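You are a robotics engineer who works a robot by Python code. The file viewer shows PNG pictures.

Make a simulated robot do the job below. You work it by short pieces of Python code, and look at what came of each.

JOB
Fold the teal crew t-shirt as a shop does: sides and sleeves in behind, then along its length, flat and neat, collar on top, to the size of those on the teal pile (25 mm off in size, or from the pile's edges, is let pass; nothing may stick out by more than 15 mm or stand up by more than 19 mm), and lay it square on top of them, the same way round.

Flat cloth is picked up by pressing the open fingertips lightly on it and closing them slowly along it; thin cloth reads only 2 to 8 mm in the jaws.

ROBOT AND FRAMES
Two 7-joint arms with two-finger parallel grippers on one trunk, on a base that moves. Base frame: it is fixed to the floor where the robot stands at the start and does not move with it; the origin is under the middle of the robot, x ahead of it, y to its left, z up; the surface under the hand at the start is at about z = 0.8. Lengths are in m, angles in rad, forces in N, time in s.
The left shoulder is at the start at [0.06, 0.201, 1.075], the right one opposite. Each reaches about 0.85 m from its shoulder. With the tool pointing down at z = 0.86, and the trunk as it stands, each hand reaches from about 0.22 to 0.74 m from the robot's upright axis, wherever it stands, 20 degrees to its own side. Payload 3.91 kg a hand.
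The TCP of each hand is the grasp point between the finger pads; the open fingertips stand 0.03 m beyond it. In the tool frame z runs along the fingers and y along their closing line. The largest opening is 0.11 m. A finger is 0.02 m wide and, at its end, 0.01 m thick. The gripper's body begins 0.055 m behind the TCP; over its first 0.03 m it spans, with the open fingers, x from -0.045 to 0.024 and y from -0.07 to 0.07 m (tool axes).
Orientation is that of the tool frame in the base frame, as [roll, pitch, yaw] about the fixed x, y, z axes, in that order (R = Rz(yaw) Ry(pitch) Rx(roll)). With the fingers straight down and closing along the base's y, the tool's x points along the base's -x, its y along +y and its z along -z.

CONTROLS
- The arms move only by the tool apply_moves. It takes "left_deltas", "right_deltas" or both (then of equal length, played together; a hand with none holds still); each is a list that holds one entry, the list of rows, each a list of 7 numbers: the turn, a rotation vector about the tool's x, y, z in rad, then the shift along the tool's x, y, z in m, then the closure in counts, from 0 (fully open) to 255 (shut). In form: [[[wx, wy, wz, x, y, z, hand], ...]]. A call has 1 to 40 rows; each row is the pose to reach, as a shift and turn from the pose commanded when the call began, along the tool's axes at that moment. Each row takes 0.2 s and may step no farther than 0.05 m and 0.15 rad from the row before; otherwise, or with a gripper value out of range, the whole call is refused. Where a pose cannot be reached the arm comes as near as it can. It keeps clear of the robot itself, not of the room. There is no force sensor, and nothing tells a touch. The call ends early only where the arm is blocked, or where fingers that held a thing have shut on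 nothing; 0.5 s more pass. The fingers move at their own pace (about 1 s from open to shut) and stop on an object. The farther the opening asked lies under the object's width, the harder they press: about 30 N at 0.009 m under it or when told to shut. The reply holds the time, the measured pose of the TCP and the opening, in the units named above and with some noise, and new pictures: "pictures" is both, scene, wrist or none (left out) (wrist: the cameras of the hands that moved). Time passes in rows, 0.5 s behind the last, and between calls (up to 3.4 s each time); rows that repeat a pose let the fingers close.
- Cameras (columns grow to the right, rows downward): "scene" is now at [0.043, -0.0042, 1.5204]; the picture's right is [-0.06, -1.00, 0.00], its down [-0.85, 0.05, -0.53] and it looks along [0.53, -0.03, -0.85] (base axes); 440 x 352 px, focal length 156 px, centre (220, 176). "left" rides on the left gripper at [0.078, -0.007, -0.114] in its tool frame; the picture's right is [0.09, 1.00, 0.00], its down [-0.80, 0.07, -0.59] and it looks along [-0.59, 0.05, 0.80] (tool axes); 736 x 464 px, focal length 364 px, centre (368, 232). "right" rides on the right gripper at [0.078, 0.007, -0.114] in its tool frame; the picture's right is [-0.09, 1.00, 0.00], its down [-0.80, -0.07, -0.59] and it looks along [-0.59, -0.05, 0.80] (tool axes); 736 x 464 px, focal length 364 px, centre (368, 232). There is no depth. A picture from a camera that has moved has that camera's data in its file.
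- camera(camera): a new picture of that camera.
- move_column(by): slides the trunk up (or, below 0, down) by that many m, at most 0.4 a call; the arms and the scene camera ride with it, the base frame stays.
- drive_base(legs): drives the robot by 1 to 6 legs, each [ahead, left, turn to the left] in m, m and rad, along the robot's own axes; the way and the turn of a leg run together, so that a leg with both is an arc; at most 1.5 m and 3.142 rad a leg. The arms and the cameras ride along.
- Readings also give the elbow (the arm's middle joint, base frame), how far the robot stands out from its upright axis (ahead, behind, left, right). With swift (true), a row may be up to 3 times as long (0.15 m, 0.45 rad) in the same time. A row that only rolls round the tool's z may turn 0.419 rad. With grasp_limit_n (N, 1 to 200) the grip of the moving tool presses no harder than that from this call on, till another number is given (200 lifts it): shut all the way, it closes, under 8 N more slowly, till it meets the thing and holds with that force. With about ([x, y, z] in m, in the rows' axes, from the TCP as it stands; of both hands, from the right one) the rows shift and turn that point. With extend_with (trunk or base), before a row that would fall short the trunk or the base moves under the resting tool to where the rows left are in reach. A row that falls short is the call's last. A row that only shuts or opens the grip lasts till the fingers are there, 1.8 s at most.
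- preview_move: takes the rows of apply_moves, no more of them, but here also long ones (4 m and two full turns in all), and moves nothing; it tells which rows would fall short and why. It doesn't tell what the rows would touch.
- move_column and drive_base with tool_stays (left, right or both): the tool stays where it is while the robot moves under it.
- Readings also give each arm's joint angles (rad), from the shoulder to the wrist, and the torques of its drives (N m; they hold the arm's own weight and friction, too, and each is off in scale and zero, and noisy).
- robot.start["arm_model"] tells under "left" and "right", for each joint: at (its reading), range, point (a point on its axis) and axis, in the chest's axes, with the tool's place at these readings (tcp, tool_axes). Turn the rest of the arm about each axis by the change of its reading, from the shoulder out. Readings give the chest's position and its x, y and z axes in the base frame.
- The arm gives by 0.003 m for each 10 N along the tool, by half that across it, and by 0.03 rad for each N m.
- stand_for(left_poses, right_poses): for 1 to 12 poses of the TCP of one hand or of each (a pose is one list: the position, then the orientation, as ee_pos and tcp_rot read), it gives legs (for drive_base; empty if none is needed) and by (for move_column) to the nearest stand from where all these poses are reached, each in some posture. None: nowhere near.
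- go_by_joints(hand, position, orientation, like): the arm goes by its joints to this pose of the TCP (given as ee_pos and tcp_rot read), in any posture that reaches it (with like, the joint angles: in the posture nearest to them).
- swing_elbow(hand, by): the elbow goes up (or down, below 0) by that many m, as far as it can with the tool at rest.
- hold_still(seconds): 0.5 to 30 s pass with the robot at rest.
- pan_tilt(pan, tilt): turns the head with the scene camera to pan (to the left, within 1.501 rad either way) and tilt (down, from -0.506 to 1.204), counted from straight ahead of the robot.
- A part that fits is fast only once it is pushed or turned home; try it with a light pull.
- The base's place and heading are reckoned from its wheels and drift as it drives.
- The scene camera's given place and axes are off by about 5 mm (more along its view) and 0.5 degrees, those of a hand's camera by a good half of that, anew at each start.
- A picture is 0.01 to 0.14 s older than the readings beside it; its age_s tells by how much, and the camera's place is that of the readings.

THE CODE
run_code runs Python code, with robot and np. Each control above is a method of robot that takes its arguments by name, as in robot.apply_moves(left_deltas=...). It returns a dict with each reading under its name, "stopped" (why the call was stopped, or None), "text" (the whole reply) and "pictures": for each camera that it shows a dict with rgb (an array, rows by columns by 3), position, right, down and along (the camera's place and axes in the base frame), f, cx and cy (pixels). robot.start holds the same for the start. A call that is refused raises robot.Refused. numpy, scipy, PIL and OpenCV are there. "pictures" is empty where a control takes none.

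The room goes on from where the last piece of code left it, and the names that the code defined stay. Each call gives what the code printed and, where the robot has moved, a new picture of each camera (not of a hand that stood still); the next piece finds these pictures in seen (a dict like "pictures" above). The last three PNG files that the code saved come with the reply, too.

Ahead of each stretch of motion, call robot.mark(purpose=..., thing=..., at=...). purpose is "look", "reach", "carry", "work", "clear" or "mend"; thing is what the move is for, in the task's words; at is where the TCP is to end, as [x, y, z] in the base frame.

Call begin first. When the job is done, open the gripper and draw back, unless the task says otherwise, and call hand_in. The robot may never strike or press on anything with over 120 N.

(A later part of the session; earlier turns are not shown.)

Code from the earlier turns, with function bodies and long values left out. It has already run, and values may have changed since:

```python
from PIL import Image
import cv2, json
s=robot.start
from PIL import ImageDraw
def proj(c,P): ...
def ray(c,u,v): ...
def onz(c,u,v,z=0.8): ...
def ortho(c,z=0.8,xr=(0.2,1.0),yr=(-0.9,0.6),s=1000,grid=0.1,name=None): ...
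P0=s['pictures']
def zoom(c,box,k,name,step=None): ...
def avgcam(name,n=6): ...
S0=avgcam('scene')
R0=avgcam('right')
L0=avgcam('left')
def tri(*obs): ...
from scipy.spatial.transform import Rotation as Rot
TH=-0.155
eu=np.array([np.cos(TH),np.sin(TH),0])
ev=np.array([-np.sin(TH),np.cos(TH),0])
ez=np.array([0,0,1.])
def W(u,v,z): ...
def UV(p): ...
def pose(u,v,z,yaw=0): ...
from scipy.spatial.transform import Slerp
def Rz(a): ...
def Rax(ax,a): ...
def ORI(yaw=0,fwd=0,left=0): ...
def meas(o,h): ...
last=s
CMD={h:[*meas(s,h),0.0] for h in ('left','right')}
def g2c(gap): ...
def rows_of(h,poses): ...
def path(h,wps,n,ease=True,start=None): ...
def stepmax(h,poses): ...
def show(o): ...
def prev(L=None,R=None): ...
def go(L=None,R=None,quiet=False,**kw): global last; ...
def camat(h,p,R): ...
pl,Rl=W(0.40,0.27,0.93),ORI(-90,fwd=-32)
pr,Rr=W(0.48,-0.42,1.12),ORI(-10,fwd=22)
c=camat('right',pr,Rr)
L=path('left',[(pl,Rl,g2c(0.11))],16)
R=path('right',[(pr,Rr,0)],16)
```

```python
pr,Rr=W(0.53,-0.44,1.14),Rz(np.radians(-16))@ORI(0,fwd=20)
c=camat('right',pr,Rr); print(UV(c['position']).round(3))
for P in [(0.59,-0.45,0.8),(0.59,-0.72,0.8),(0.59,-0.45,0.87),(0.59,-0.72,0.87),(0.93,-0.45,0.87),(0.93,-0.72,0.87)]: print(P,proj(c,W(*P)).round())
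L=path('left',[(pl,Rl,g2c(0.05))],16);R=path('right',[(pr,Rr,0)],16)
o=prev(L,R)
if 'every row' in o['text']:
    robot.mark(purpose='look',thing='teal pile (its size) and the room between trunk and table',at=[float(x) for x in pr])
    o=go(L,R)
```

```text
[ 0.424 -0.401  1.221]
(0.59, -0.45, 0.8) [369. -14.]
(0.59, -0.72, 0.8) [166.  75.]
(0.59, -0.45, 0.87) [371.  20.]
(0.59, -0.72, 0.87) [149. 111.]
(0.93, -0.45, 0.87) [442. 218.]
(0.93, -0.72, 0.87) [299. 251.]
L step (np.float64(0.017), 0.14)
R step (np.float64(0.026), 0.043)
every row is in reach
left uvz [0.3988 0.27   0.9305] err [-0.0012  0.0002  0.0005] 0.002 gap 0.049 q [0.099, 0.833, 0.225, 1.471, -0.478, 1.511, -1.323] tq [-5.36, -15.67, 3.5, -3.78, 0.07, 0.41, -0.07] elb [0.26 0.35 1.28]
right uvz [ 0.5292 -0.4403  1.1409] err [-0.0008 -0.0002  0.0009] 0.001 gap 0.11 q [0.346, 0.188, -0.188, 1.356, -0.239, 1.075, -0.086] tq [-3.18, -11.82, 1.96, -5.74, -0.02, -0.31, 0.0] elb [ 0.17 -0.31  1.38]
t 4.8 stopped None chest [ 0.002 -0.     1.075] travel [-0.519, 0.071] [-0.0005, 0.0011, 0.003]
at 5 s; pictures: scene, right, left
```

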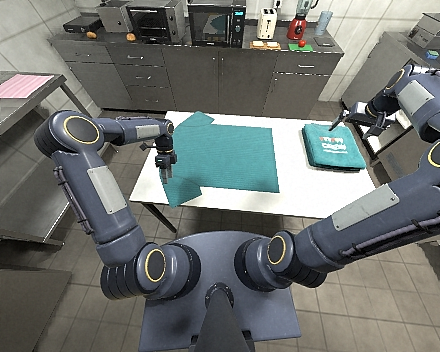

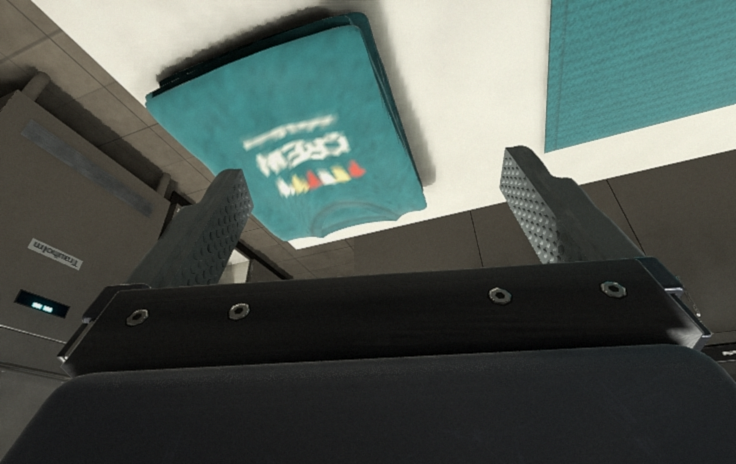

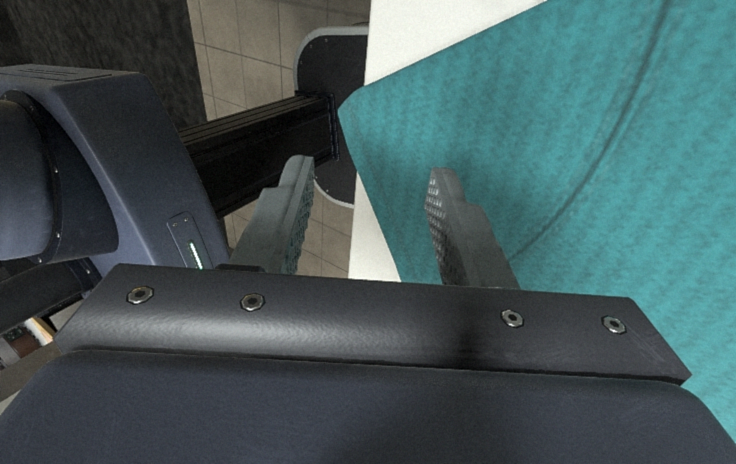

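```python
S1=avgcam('scene'); R1=avgcam('right'); L1=avgcam('left')
l=dict(L1); l['rgb']=(255*(L1['rgb']/255.)**0.6).astype(np.uint8)
zoom(l,(0,0,400,300),4,'a.png',20)
zoom(R1,(130,0,450,260),5,'b.png',20)
zoom(S1,(240,110,380,200),10,'c.png')
```

```text
at 5 s; pictures: a.png, b.png, c.png
```

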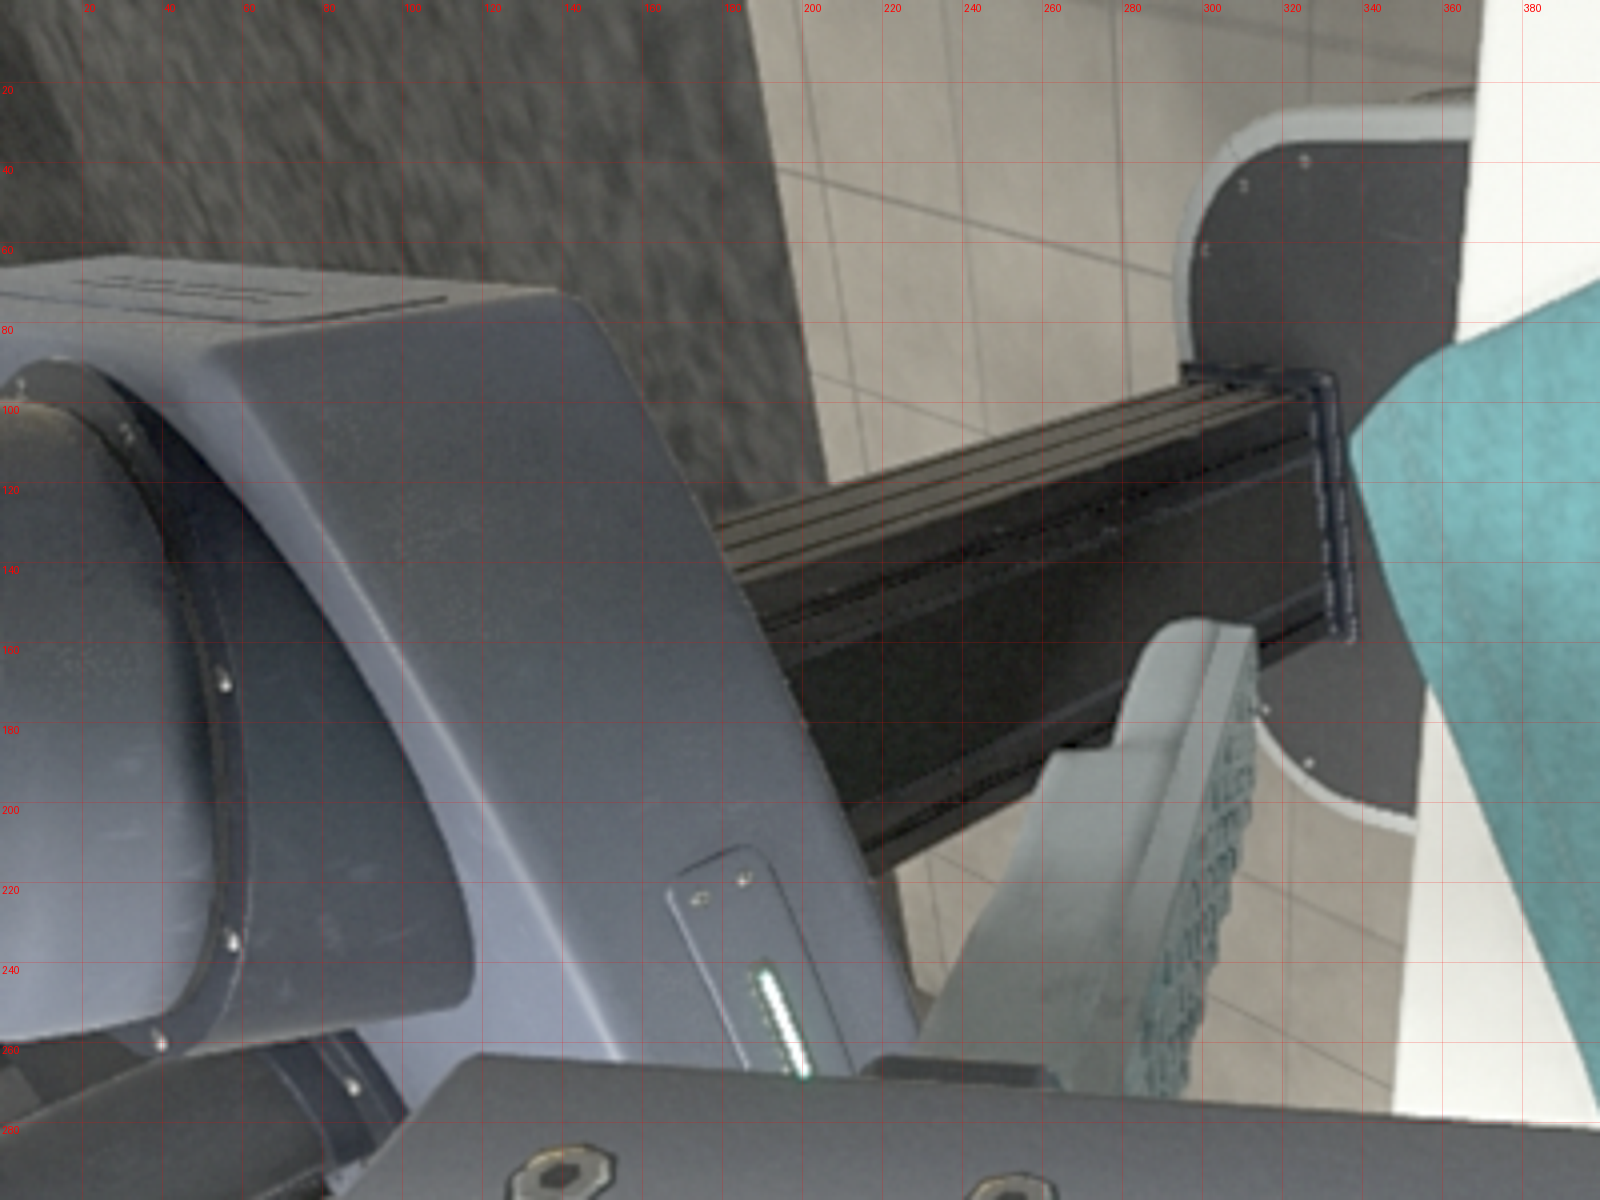

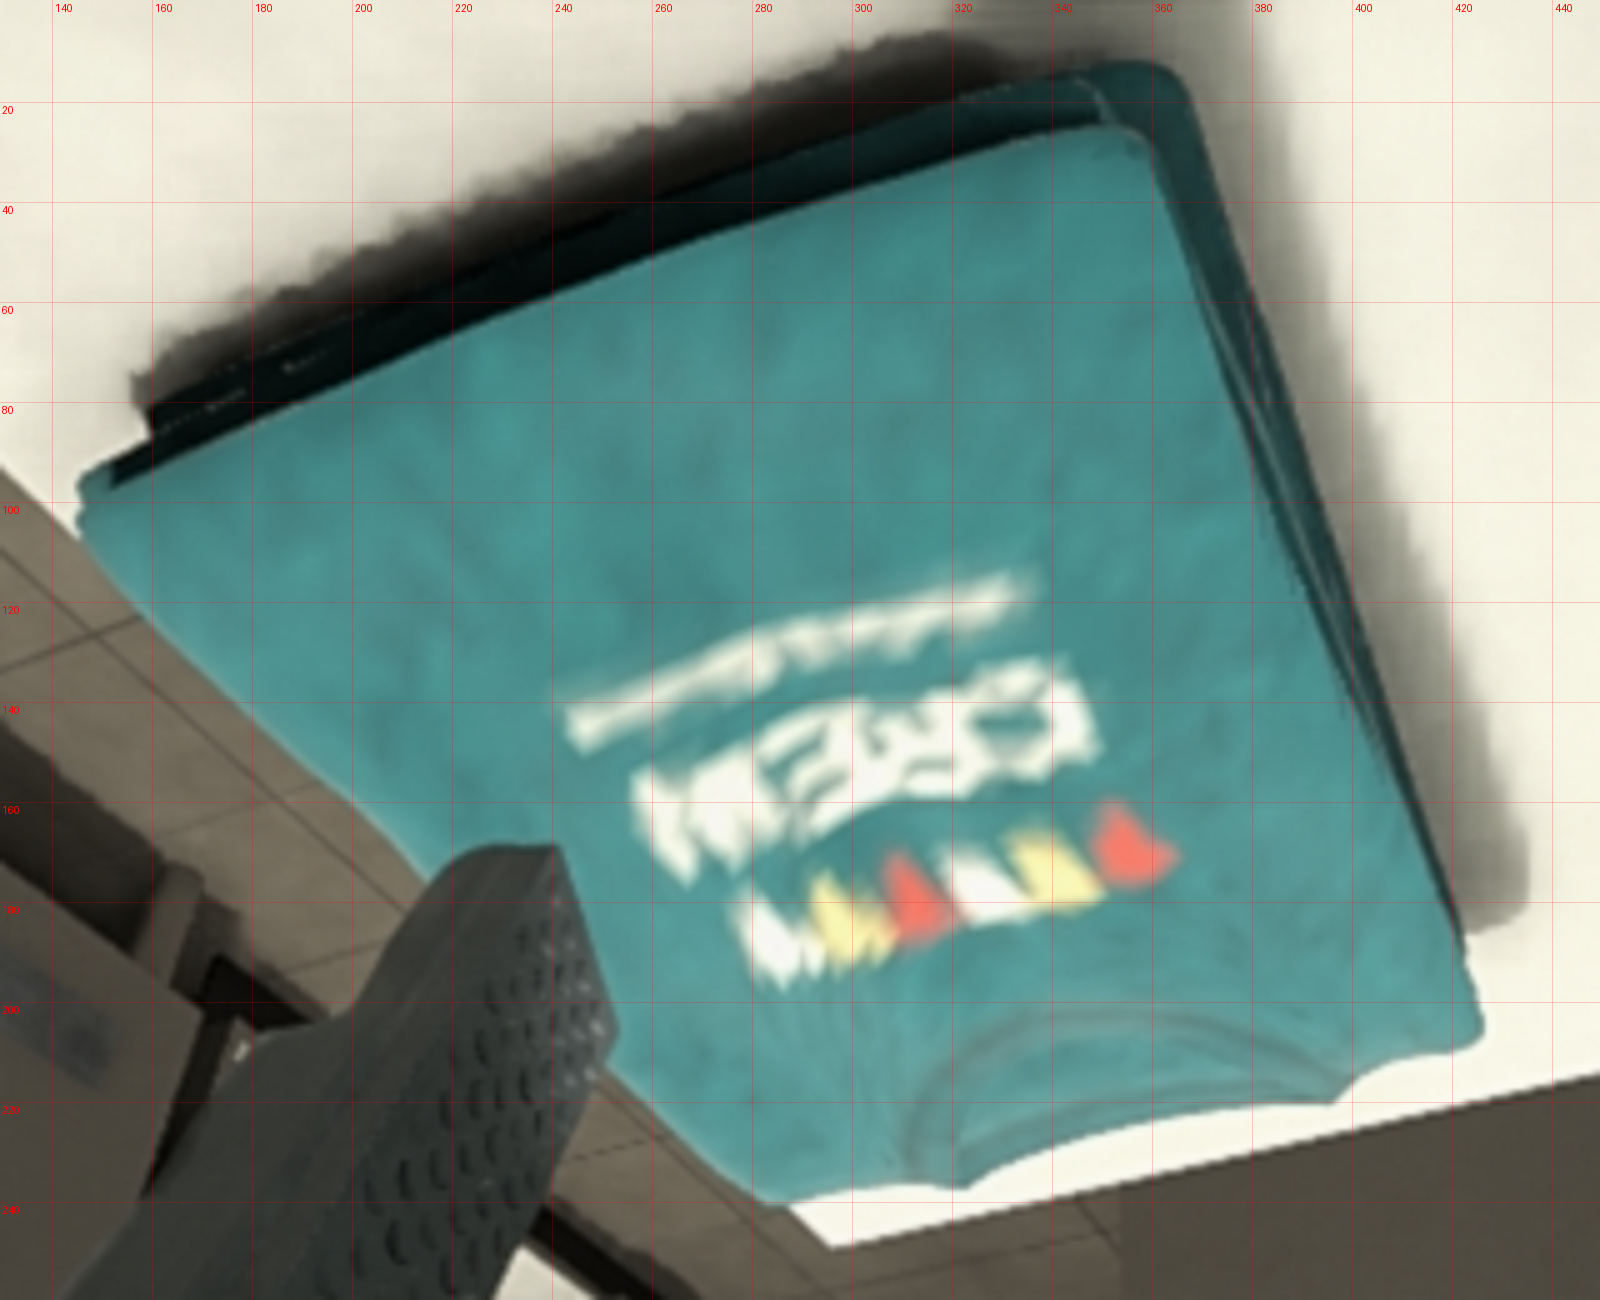

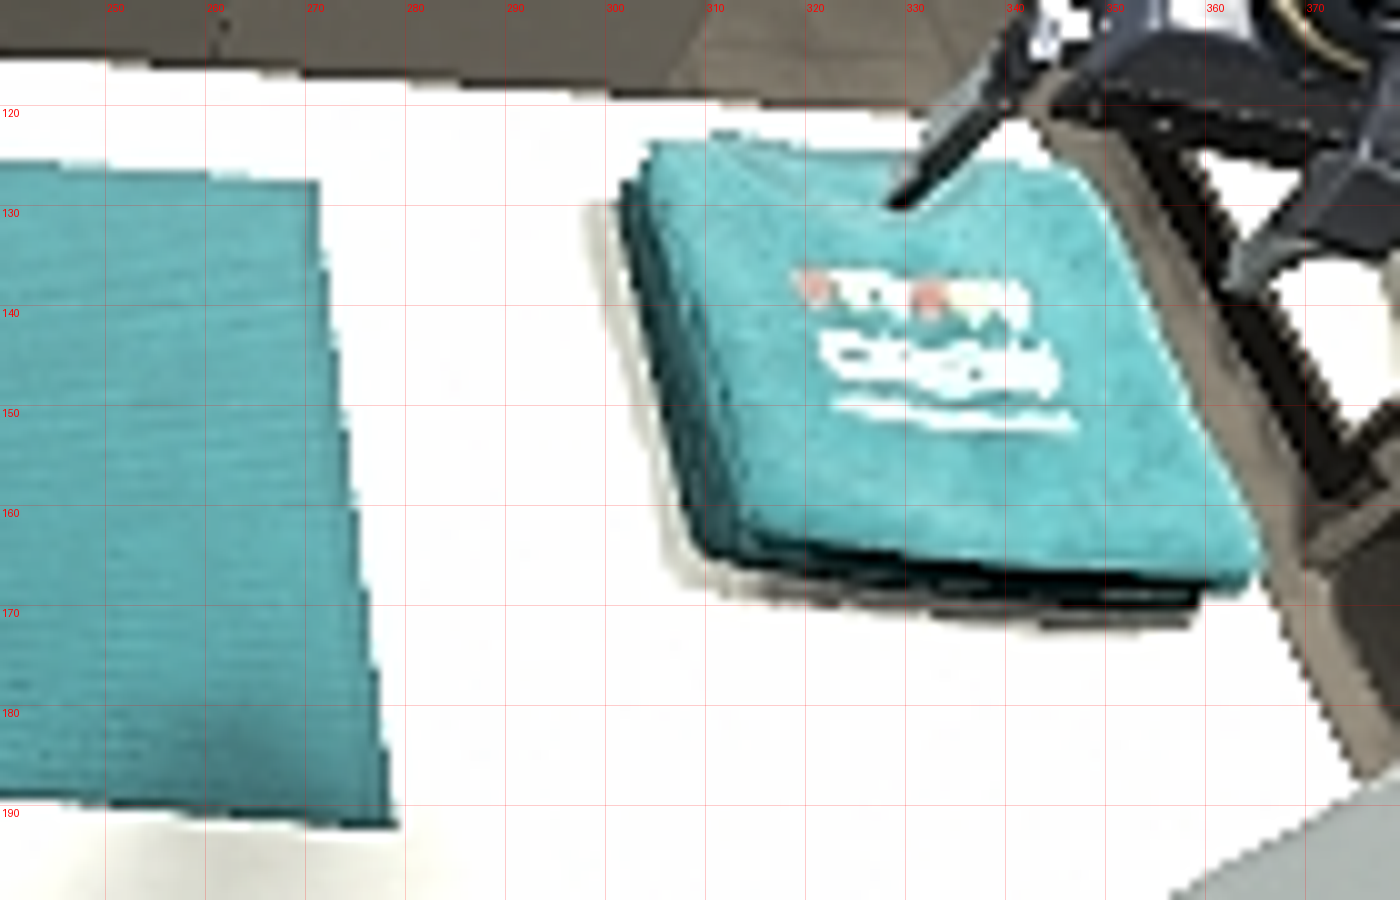

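```python
def T(*obs):
    p,r=tri(*obs); return UV(p).round(4),r
print('red1',T((R0,56,323),(R1,355,169.5)),T((S1,321,138),(R0,56,323),(R1,355,169.5)))
print('red2',T((R0,7,319),(R1,312,180)),T((S1,332.3,139.5),(R0,7,319),(R1,312,180)))
print('yel',T((R0,39,323),(R1,340,174)))
print('C',T((R0,30,295),(R1,331,144)))
print('neck R',T((R0,21,376),(R1,322,237)))
print('NL top',T((R0,62,216),(R1,357,26)))
print('NL bot',T((R0,90,204),(R1,364,13)))
print('far hem',T((S1,271.2,127.7),(R1,545,152)))
print('tab FR',T((S1,342.5,121.5),(R1,296,249)))
for z in (0.85,0.86,0.87):
    print(z,[UV(onz(R1,u,v,z))[:2].round(3).tolist() for u,v in [(358,22),(144,102),(283,241),(427,207),(322,237),(396,220),(390,115),(200,160),(260,50)]])
print('bottom',[UV(onz(R1,u,v,0.81))[:2].round(3).tolist() for u,v in [(365,10),(159,81),(421,183)]])
def onplane(c,u,v,ax,val):
    d=ray(c,u,v); return c['position']+d*(val-c['position'][ax])/d[ax]
for z in (0.9,0.92,0.93):
  print('deck top edge',z,[onz(L1,u,v,z).round(3).tolist() for u,v in [(50,88),(100,170),(155,263),(0,73)]])
for x in (0.14,0.16,0.18):
  print('deck bottom edge',x,[onplane(L1,u,v,0,x).round(3).tolist() for u,v in [(143,74),(180,135),(228,255)]])
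for y in (0.2,0.22,0.24): print('side bottom',y,[onplane(L1,u,v,1,y).round(3).tolist() for u,v in [(143,74),(30,63),(50,88)]])
for z in (0.15,0.2,0.25): print('column',z,[onz(L1,u,v,z).round(3).tolist() for u,v in [(328,97),(332,157),(297,93),(360,25),(350,205),(293,70)]])
```

```text
red1 (array([ 0.779 , -0.5459,  0.8579]), [[0.3, 1.0], [-0.6, -0.9]]) (array([ 0.7823, -0.5427,  0.8521]), [[2.3, -0.5], [6.4, -0.6], [2.3, -2.9]])
red2 (array([ 0.78  , -0.6157,  0.8533]), [[0.3, 0.8], [-0.4, -0.6]]) (array([ 0.7784, -0.6089,  0.8512]), [[2.5, -0.7], [5.9, -0.8], [3.2, -3.5]])
yel (array([ 0.7803, -0.5698,  0.8574]), [[0.2, 0.7], [-0.4, -0.6]])
C (array([ 0.7254, -0.5577,  0.8552]), [[0.2, 0.5], [-0.3, -0.4]])
neck R (array([ 0.9373, -0.6788,  0.8455]), [[0.1, 0.7], [-0.3, -0.5]])
NL top (array([ 0.5998, -0.4689,  0.8478]), [[0.4, 0.7], [-0.5, -0.7]])
NL bot (array([ 0.6077, -0.4636,  0.8097]), [[0.4, 0.8], [-0.6, -0.9]])
far hem (array([ 0.9283, -0.2675,  0.7838]), [[0.1, -0.9], [-0.8, -3.4]])
tab FR (array([ 1.1895, -0.8957,  0.6746]), [[0.5, -0.8], [0.2, -2.3]])
0.85 [[0.596, -0.466], [0.588, -0.734], [0.916, -0.75], [0.92, -0.471], [0.933, -0.676], [0.935, -0.531], [0.715, -0.471], [0.688, -0.742], [0.585, -0.572]]
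0.86 [[0.592, -0.464], [0.583, -0.725], [0.903, -0.74], [0.906, -0.47], [0.919, -0.668], [0.922, -0.528], [0.707, -0.469], [0.68, -0.732], [0.58, -0.567]]
0.87 [[0.587, -0.462], [0.579, -0.717], [0.89, -0.731], [0.893, -0.468], [0.905, -0.661], [0.908, -0.524], [0.7, -0.467], [0.673, -0.723], [0.576, -0.563]]
bottom [[0.606, -0.461], [0.589, -0.728], [0.902, -0.473]]
deck top edge 0.9 [[0.105, 0.226, 0.9], [0.129, 0.158, 0.9], [0.158, 0.064, 0.9], [0.005, 0.234, 0.9]]
deck top edge 0.92 [[0.165, 0.234, 0.92], [0.186, 0.176, 0.92], [0.21, 0.096, 0.92], [0.081, 0.24, 0.92]]
deck top edge 0.93 [[0.196, 0.237, 0.93], [0.214, 0.184, 0.93], [0.236, 0.112, 0.93], [0.119, 0.243, 0.93]]
deck bottom edge 0.14 [[0.14, 0.23, 0.839], [0.14, 0.169, 0.823], [0.14, 0.011, 0.81]]
deck bottom edge 0.16 [[0.16, 0.232, 0.85], [0.16, 0.175, 0.834], [0.16, 0.026, 0.823]]
deck bottom edge 0.18 [[0.18, 0.234, 0.86], [0.18, 0.181, 0.846], [0.18, 0.04, 0.835]]
side bottom 0.2 [[-0.106, 0.2, 0.708], [-0.569, 0.2, 0.691], [-0.119, 0.2, 0.826]]
side bottom 0.22 [[0.06, 0.22, 0.797], [-0.277, 0.22, 0.784], [0.051, 0.22, 0.882]]
side bottom 0.24 [[0.226, 0.24, 0.885], [0.016, 0.24, 0.877], [0.22, 0.24, 0.938]]
column 0.15 [[-0.197, 0.051, 0.15], [-0.205, -0.135, 0.15], [-0.317, 0.054, 0.15], [-0.073, 0.233, 0.15], [-0.148, -0.295, 0.15], [-0.32, 0.119, 0.15]]
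column 0.2 [[-0.158, 0.063, 0.2], [-0.165, -0.112, 0.2], [-0.271, 0.066, 0.2], [-0.041, 0.235, 0.2], [-0.111, -0.263, 0.2], [-0.274, 0.128, 0.2]]
column 0.25 [[-0.118, 0.076, 0.25], [-0.125, -0.089, 0.25], [-0.224, 0.079, 0.25], [-0.008, 0.237, 0.25], [-0.074, -0.231, 0.25], [-0.227, 0.137, 0.25]]
at 5 s; pictures: none, as the robot has not moved
```

```python
def orthoT(c,z=0.805,ur=(0.2,1.1),vr=(-0.85,0.55),s=1000,grid=0.05,name=None,raw=False,gam=1,marks=()):
    H=int(round((ur[1]-ur[0])*s)); Wd=int(round((vr[1]-vr[0])*s))
    U,V=np.meshgrid(ur[1]-np.arange(H)/s,vr[1]-np.arange(Wd)/s,indexing='ij')
    P=U[...,None]*eu+V[...,None]*ev+z*ez
    uv=proj(c,P).astype(np.float32); uv[((P-c['position'])@c['along'])<0.01]=-100
    o=cv2.remap(c['rgb'],uv[...,0],uv[...,1],cv2.INTER_CUBIC)
    if raw: return o,U,V
    if gam!=1: o=(255*(o/255.)**gam).astype(np.uint8)
    im=Image.fromarray(o); d=ImageDraw.Draw(im,'RGBA')
    if grid:
        for x in np.arange(np.ceil(ur[0]/grid)*grid,ur[1],grid):
            r=(ur[1]-x)*s; d.line([(0,r),(Wd,r)],fill=(255,0,0,55)); d.text((2,r-11),'%.2f'%x,fill=(255,0,0,255))
        for y in np.arange(np.ceil(vr[0]/grid)*grid,vr[1],grid):
            cc=(vr[1]-y)*s; d.line([(cc,0),(cc,H)],fill=(255,0,0,55)); d.text((cc+2,2),'%.2f'%y,fill=(255,0,0,255))
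    for poly in marks:
        d.line([((vr[1]-b)*s,(ur[1]-a)*s) for a,b in poly],fill=(255,255,0,200))
    if name: im.save(name)
    return im
def teal(o):
    o=o.astype(float); return ((o[...,1]+o[...,2])/2-o[...,0])/(o.sum(-1)/3+15)
def edge_v(c,z,u,vr):
    o,U,V=orthoT(c,z,(u-0.004,u+0.004),vr,2000,raw=True); t=o[...,0].astype(float).mean(0)
    g=np.abs(np.gradient(cv2.GaussianBlur(t[None],(0,0),2)[0])); return V[0,np.argmax(g)]
def edge_u(c,z,v,ur):
    o,U,V=orthoT(c,z,ur,(v-0.004,v+0.004),2000,raw=True); t=o[...,0].astype(float).mean(1)
    g=np.abs(np.gradient(cv2.GaussianBlur(t[None],(0,0),2)[0])); return U[np.argmax(g),0]
for z in (0.795,0.80,0.805,0.81):
    print(z,'hem R0',[round(edge_v(R0,z,u,(-0.29,-0.24)),4) for u in (0.44,0.48,0.52,0.66,0.7)],'R1',[round(edge_v(R1,z,u,(-0.30,-0.24)),4) for u in (0.62,0.66,0.7,0.8,0.88)],'S',[round(edge_v(S1,z,u,(-0.30,-0.24)),4) for u in (0.44,0.52,0.66,0.8,0.88)])
    print('   near side R0',[round(edge_u(R0,z,v,(0.39,0.45)),4) for v in (-0.24,-0.1,0,0.1)],'S',[round(edge_u(S1,z,v,(0.39,0.45)),4) for v in (-0.24,-0.1,0,0.1)],'far R1',[round(edge_u(R1,z,v,(0.86,0.95)),4) for v in (-0.24,-0.15,-0.05)],'S',[round(edge_u(S1,z,v,(0.86,0.95)),4) for v in (-0.24,-0.1,0,0.1)])
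    print('   sleeve top edge L0',[round(edge_v(L0,z,u,(0.3,0.4)),4) for u in (0.39,0.41,0.43)],'L1',[round(edge_v(L1,z,u,(0.25,0.4)),4) for u in (0.32,0.35,0.38,0.39)])
orthoT(L1,0.805,(0.2,0.65),(0.0,0.45),2000,name='a.png')
orthoT(S1,0.805,name='b.png')
orthoT(R1,0.853,(0.5,1.05),(-0.85,-0.35),1800,name='c.png')
```

```text
0.795 hem R0 [np.float64(-0.2765), np.float64(-0.2765), np.float64(-0.277), np.float64(-0.278), np.float64(-0.278)] R1 [np.float64(-0.24), np.float64(-0.24), np.float64(-0.2705), np.float64(-0.271), np.float64(-0.271)] S [np.float64(-0.265), np.float64(-0.265), np.float64(-0.263), np.float64(-0.2625), np.float64(-0.262)]
   near side R0 [np.float64(0.417), np.float64(0.418), np.float64(0.4185), np.float64(0.419)] S [np.float64(0.418), np.float64(0.42), np.float64(0.4185), np.float64(0.42)] far R1 [np.float64(0.9255), np.float64(0.9265), np.float64(0.9275)] S [np.float64(0.906), np.float64(0.907), np.float64(0.9075), np.float64(0.908)]
   sleeve top edge L0 [np.float64(0.3275), np.float64(0.3405), np.float64(0.3525)] L1 [np.float64(0.3295), np.float64(0.333), np.float64(0.336), np.float64(0.3375)]
0.8 hem R0 [np.float64(-0.275), np.float64(-0.275), np.float64(-0.2755), np.float64(-0.276), np.float64(-0.2765)] R1 [np.float64(-0.24), np.float64(-0.298), np.float64(-0.272), np.float64(-0.2725), np.float64(-0.2725)] S [np.float64(-0.2635), np.float64(-0.2615), np.float64(-0.2615), np.float64(-0.261), np.float64(-0.261)]
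   near side R0 [np.float64(0.416), np.float64(0.417), np.float64(0.4175), np.float64(0.418)] S [np.float64(0.4155), np.float64(0.4175), np.float64(0.416), np.float64(0.417)] far R1 [np.float64(0.9195), np.float64(0.9205), np.float64(0.9215)] S [np.float64(0.9005), np.float64(0.901), np.float64(0.9015), np.float64(0.902)]
   sleeve top edge L0 [np.float64(0.327), np.float64(0.3395), np.float64(0.3515)] L1 [np.float64(0.3295), np.float64(0.333), np.float64(0.336), np.float64(0.3375)]
0.805 hem R0 [np.float64(-0.273), np.float64(-0.273), np.float64(-0.2735), np.float64(-0.2745), np.float64(-0.275)] R1 [np.float64(-0.24), np.float64(-0.2955), np.float64(-0.2735), np.float64(-0.274), np.float64(-0.274)] S [np.float64(-0.2615), np.float64(-0.2595), np.float64(-0.26), np.float64(-0.2595), np.float64(-0.2595)]
   near side R0 [np.float64(0.415), np.float64(0.416), np.float64(0.4165), np.float64(0.4175)] S [np.float64(0.413), np.float64(0.415), np.float64(0.4135), np.float64(0.4145)] far R1 [np.float64(0.914), np.float64(0.9145), np.float64(0.9155)] S [np.float64(0.8945), np.float64(0.895), np.float64(0.8955), np.float64(0.896)]
   sleeve top edge L0 [np.float64(0.326), np.float64(0.3385), np.float64(0.3515)] L1 [np.float64(0.3295), np.float64(0.333), np.float64(0.3365), np.float64(0.3375)]
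0.81 hem R0 [np.float64(-0.2715), np.float64(-0.2715), np.float64(-0.272), np.float64(-0.273), np.float64(-0.273)] R1 [np.float64(-0.24), np.float64(-0.2895), np.float64(-0.275), np.float64(-0.2755), np.float64(-0.2755)] S [np.float64(-0.26), np.float64(-0.2575), np.float64(-0.259), np.float64(-0.2585), np.float64(-0.258)]
   near side R0 [np.float64(0.414), np.float64(0.415), np.float64(0.416), np.float64(0.4165)] S [np.float64(0.4105), np.float64(0.412), np.float64(0.4105), np.float64(0.412)] far R1 [np.float64(0.908), np.float64(0.909), np.float64(0.91)] S [np.float64(0.8885), np.float64(0.8895), np.float64(0.8895), np.float64(0.89)]
   sleeve top edge L0 [np.float64(0.326), np.float64(0.3375), np.float64(0.3505)] L1 [np.float64(0.3295), np.float64(0.333), np.float64(0.3365), np.float64(0.3375)]
at 5 s; pictures: a.png, b.png, c.png
```

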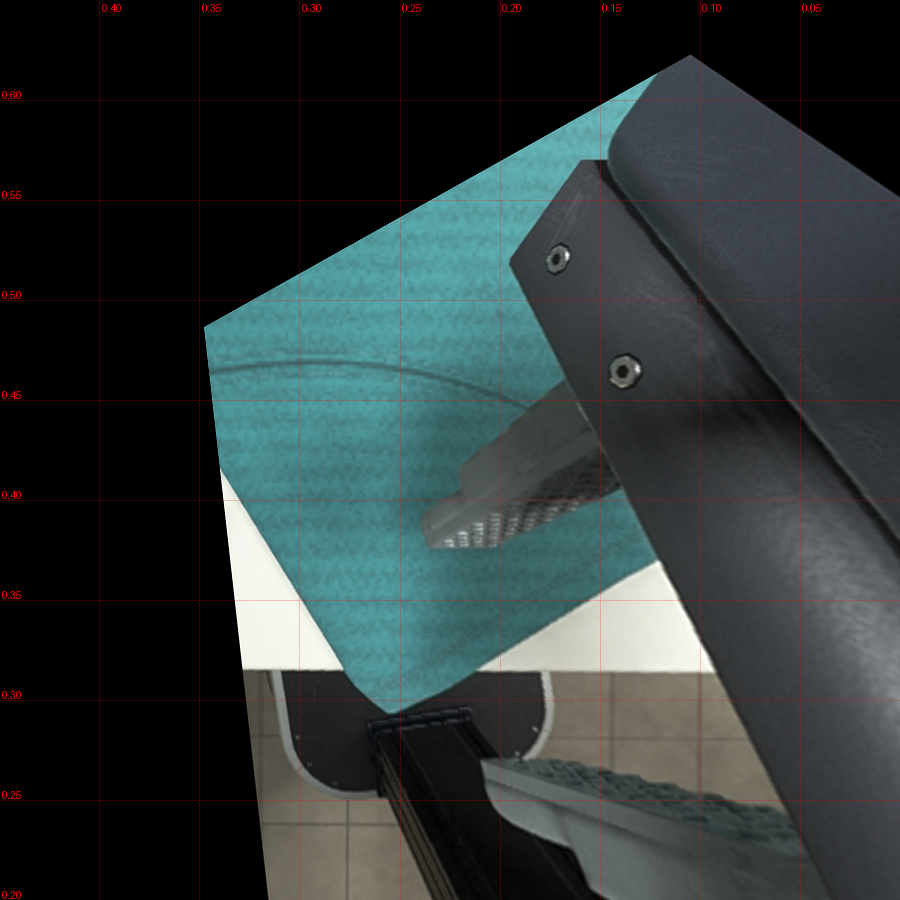

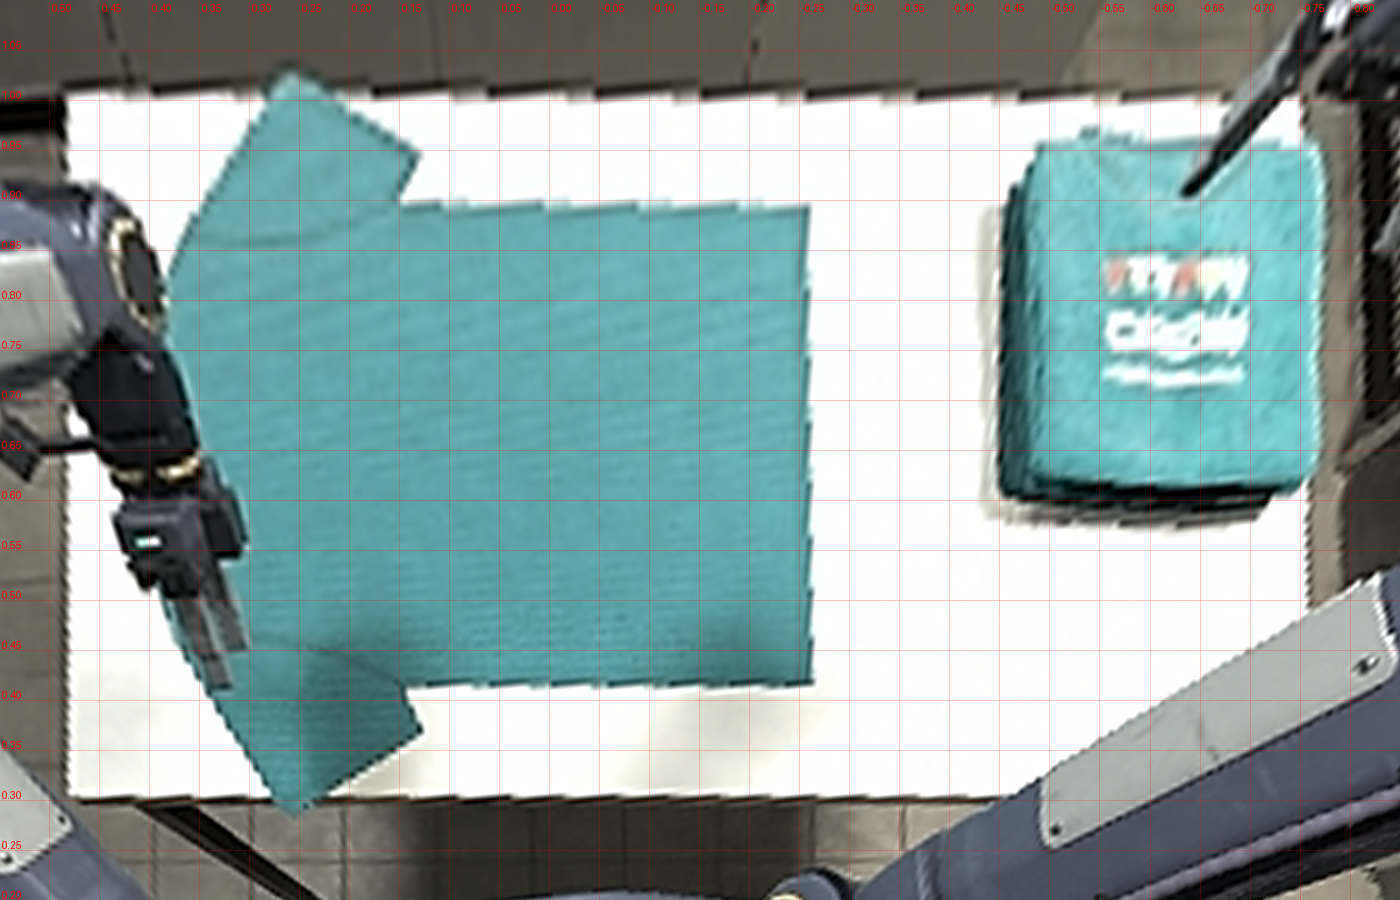

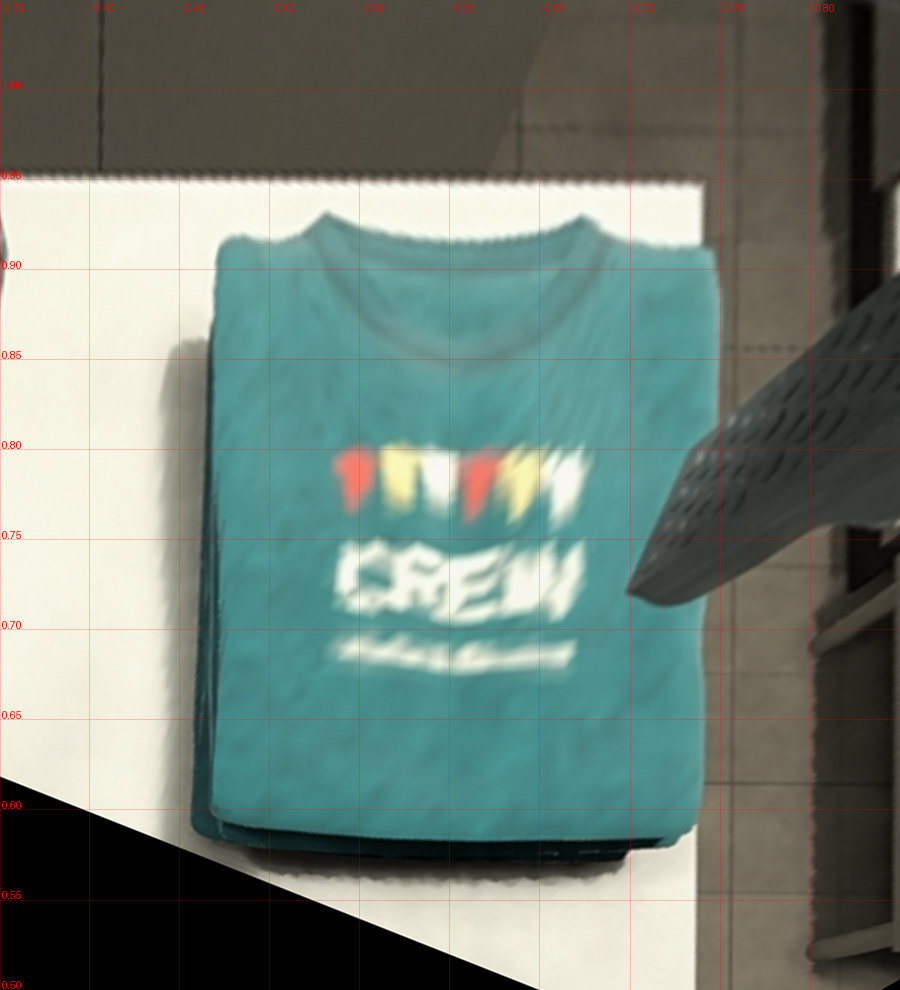

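```python
def base(o=None):
    return np.array((o or last)['robot x, y, heading'],float)
def drive_to(u,v,hd=0,**kw):
    global last
    b=base(); tgt=W(u,v,0)[:2]; th=TH+np.radians(hd)-b[2]
    d=Rz(-b[2])[:2,:2]@(tgt-b[:2])
    if abs(th)>1e-4:
        Vm=np.array([[np.sin(th),-(1-np.cos(th))],[1-np.cos(th),np.sin(th)]])/th; d=np.linalg.solve(Vm,d)
    o=robot.drive_base(legs=[[float(d[0]),float(d[1]),float(th)]],**kw); after_drive(o,b,kw.get('tool_stays')); return o
def after_drive(o,b,stay=None):
    global last
    last=o; b2=base(o); M=Rz(b2[2]-b[2])
    for h in CMD:
        if stay in (h,'both'): continue
        CMD[h][0]=M@(CMD[h][0]-[b[0],b[1],0])+[b2[0],b2[1],0]; CMD[h][1]=M@CMD[h][1]
    show(o)
robot.mark(purpose='reach',thing='near sleeve and near hem corner of the t-shirt',at=[float(x) for x in W(0.345,0.245,0.83)])
o=drive_to(0.08,0.0); print(o['text'])
```

```text
left uvz [0.5164 0.1997 0.9306] err [-0.0013  0.0055  0.0006] 0.006 gap 0.049 q [0.099, 0.833, 0.225, 1.471, -0.478, 1.513, -1.325] tq [-5.64, -15.44, 3.6, -3.78, 0.06, 0.29, -0.05] elb [0.39 0.3  1.28]
right uvz [ 0.5302 -0.5224  1.1411] err [0.0016 0.0046 0.0011] 0.004 gap 0.11 q [0.344, 0.188, -0.188, 1.356, -0.239, 1.075, -0.086] tq [-2.61, -11.52, 1.7, -5.7, 0.03, -0.41, 0.0] elb [ 0.2  -0.34  1.38]
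t 6.4 stopped None chest [ 0.081 -0.003  1.075] travel [-0.519, 0.071] [0.0772, -0.0167, -0.163]
time: 6.4
left_ee_pos: [0.541, 0.1176, 0.9306]
left_tcp_rot: [-2.583, 0.002, 1.255]
left_finger_gap: 0.049
left_joint angles: [0.099, 0.833, 0.225, 1.471, -0.478, 1.513, -1.325]
left_joint torques: [-5.64, -15.44, 3.6, -3.78, 0.06, 0.29, -0.05]
left_elbow: [0.432, 0.234, 1.28]
right_ee_pos: [0.4432, -0.598, 1.1411]
right_tcp_rot: [-3.142, 0.349, 2.545]
right_finger_gap: 0.11
right_joint angles: [0.344, 0.188, -0.188, 1.356, -0.239, 1.075, -0.086]
right_joint torques: [-2.61, -11.52, 1.7, -5.7, 0.03, -0.41, 0.0]
right_elbow: [0.142, -0.365, 1.38]
trunk travel left (down, up): [-0.519, 0.071]
robot x, y, heading: [0.0772, -0.0167, -0.163]
stands out: [0.6, 0.29, 0.38, 0.58]
chest position: [0.0798, -0.0154, 1.0752]
chest axes: [[0.9868, -0.1617, -0.0018], [0.1617, 0.9868, 0.0005], [0.0017, -0.0008, 1.0]]
head pan, tilt: [-0.058, 1.014]
at 6 s; pictures: scene, right, left
```

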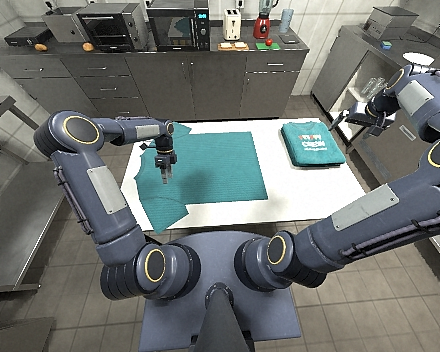

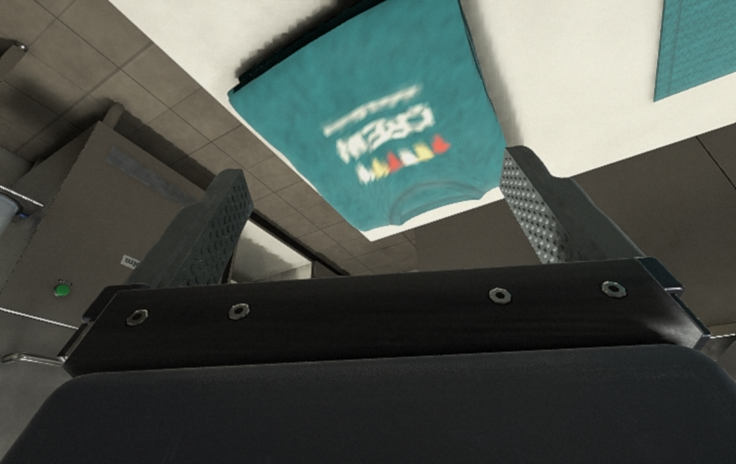

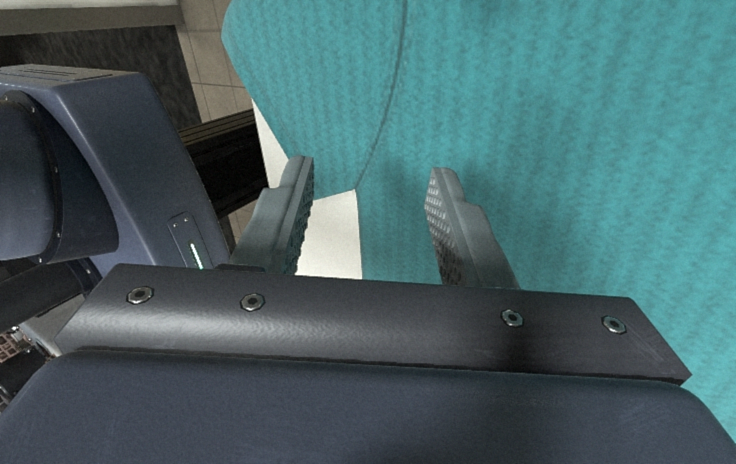

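```python
def readings(n=8):
    os_=[robot.camera(camera='scene') for i in range(n)]
    out={}
    for k in os_[0]:
        if k in('stopped','text','pictures') or k.endswith('tcp_rot'): continue
        try: out[k]=np.mean([o[k] for o in os_],0); out[k+'_sd']=np.std([o[k] for o in os_],0)
        except Exception: pass
    for h in CMD:
        if h+'_tcp_rot' in os_[0]: out[h+'_R']=Rot.from_euler('xyz',[o[h+'_tcp_rot'] for o in os_]).mean().as_matrix()
    return out
r=readings(); print({k:np.round(v,4) for k,v in r.items()})
S2=avgcam('scene');L2=avgcam('left');R2=avgcam('right')
print('armpit',T((R0,647,74),(L0,275,10),(L2,356,189)),T((L0,275,10),(L2,356,189)))
orthoT(L2,0.805,(0.2,0.7),(-0.15,0.35),2000,name='a.png')
orthoT(S2,0.805,name='b.png')
orthoT(R2,0.853,(0.5,1.05),(-0.85,-0.35),1800,name='c.png')
```

```text
{}
armpit (array([0.4188, 0.1411, 0.8058]), [[-4.1, 1.9], [0.1, 1.1], [-4.0, -2.3]]) (array([0.4191, 0.1386, 0.8012]), [[-1.3, 0.3], [-0.4, -1.7]])
at 6 s; pictures: a.png, b.png, c.png
```

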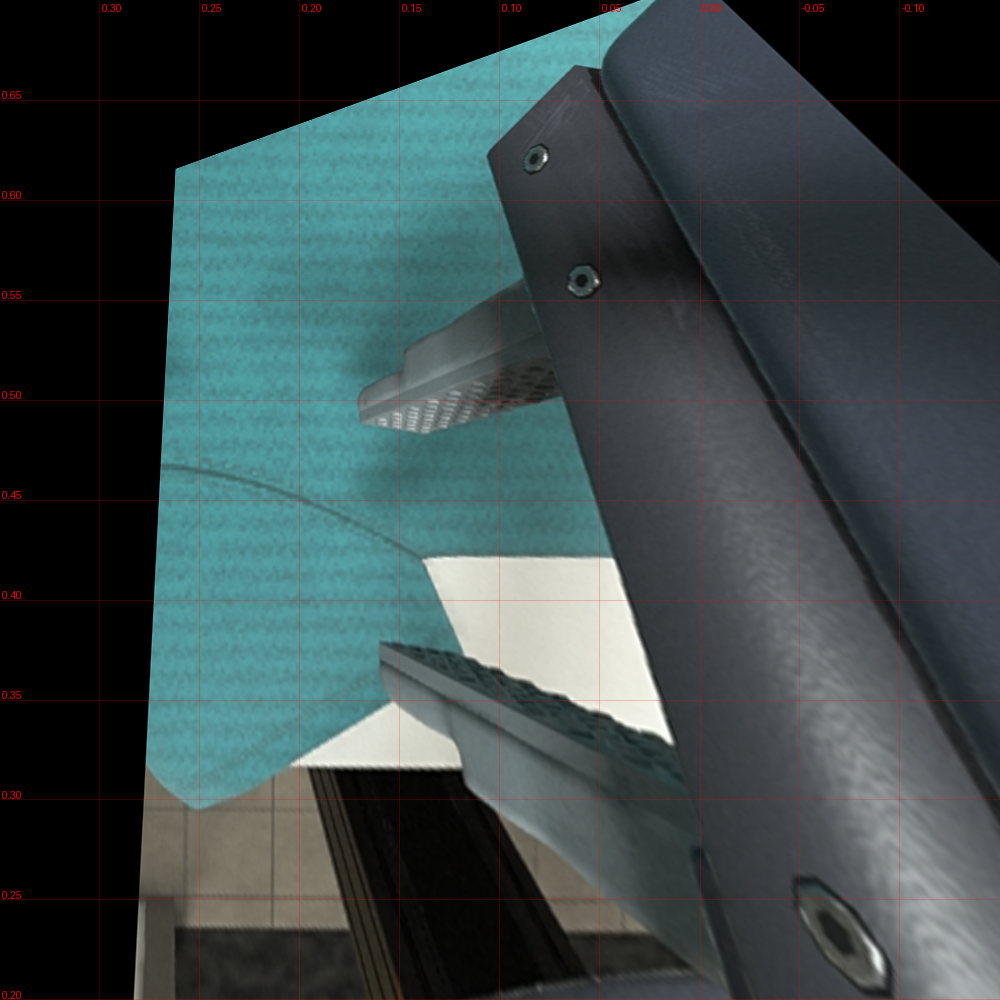

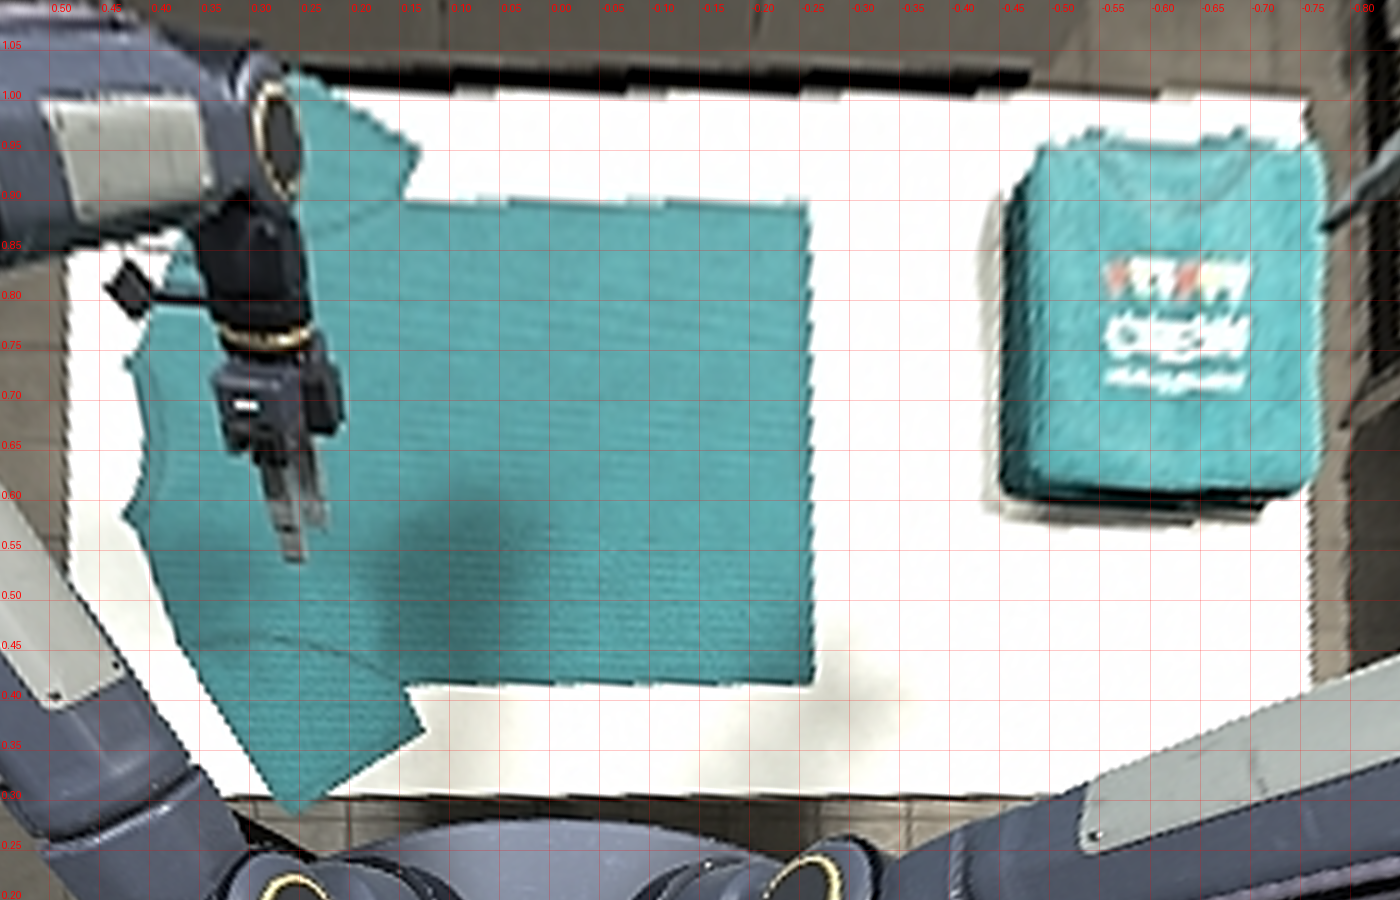

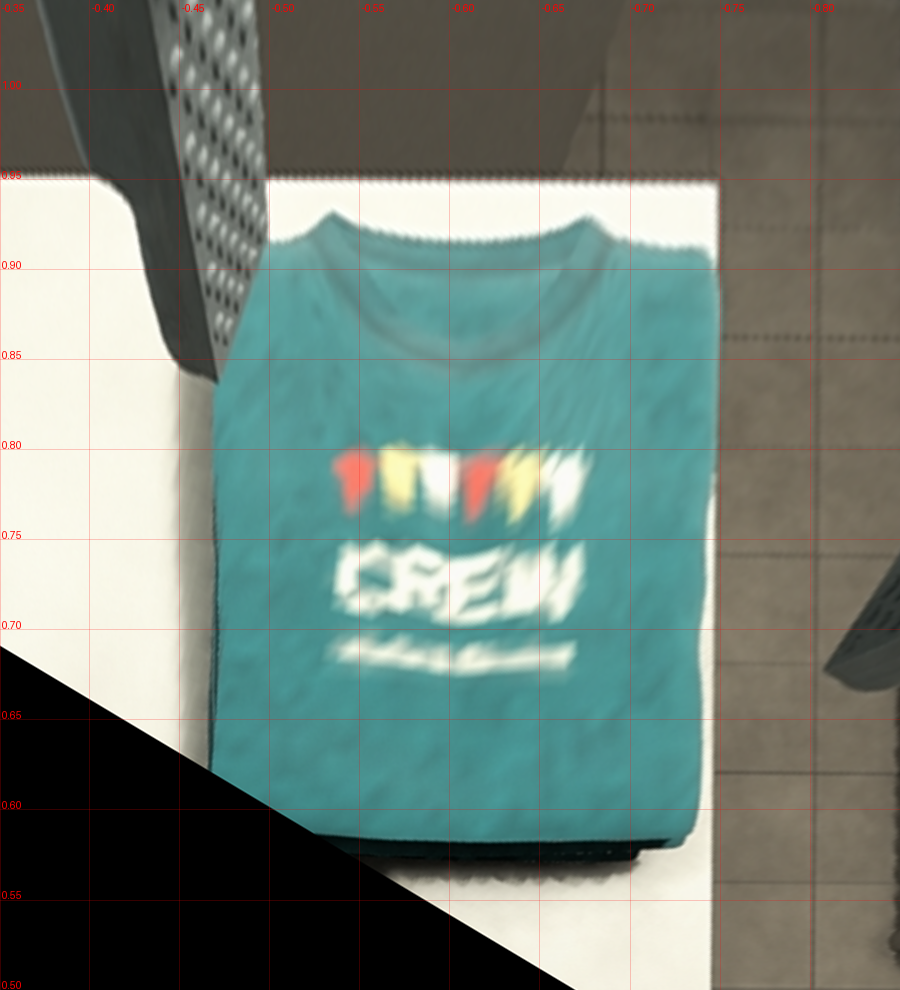

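```python
def resync(o=None):
    o=o or last
    for h in CMD:
        p,R=meas(o,h); CMD[h][0]=p; CMD[h][1]=R
resync()
G=g2c(0.05)
pl=W(0.349,0.243,0.862);pr=W(0.437,-0.254,0.862)
L=path('left',[(pl,ORI(-90),G)],19)
R=path('right',[(W(0.46,-0.33,0.98),ORI(50,fwd=5),G),(pr,ORI(90),G)],19)
o=prev(L,R)
if 'every row' in o['text']:
    o=go(L,R)
    L3=avgcam('left',3);R3=avgcam('right',3)
    orthoT(L3,0.804,(0.25,0.5),(0.05,0.35),3000,grid=0.02,name='a.png');orthoT(R3,0.804,(0.32,0.57),(-0.35,-0.05),3000,grid=0.02,name='b.png')
```

```text
L step (np.float64(0.012), 0.038)
R step (np.float64(0.026), 0.135)
every row is in reach
left uvz [0.3491 0.2436 0.8622] err [0.0002 0.0006 0.0002] 0.003 gap 0.049 q [0.145, 0.407, -0.082, 2.482, -1.073, 0.354, -0.75] tq [-2.87, -8.58, 2.12, -0.97, 0.02, -0.11, -0.11] elb [0.27 0.32 1.36]
right uvz [ 0.4369 -0.2532  0.8621] err [0.0001 0.0008 0.0001] 0.005 gap 0.0499 q [0.147, 0.529, -0.009, 2.178, -0.77, 0.506, -1.033] tq [-3.37, -11.55, 1.94, -1.49, 0.02, 0.01, -0.04] elb [ 0.31 -0.33  1.34]
t 10.6 stopped None chest [ 0.081 -0.002  1.075] travel [-0.519, 0.071] [0.0771, -0.0166, -0.163]
at 11 s; pictures: scene, right, left, a.png, b.png
```

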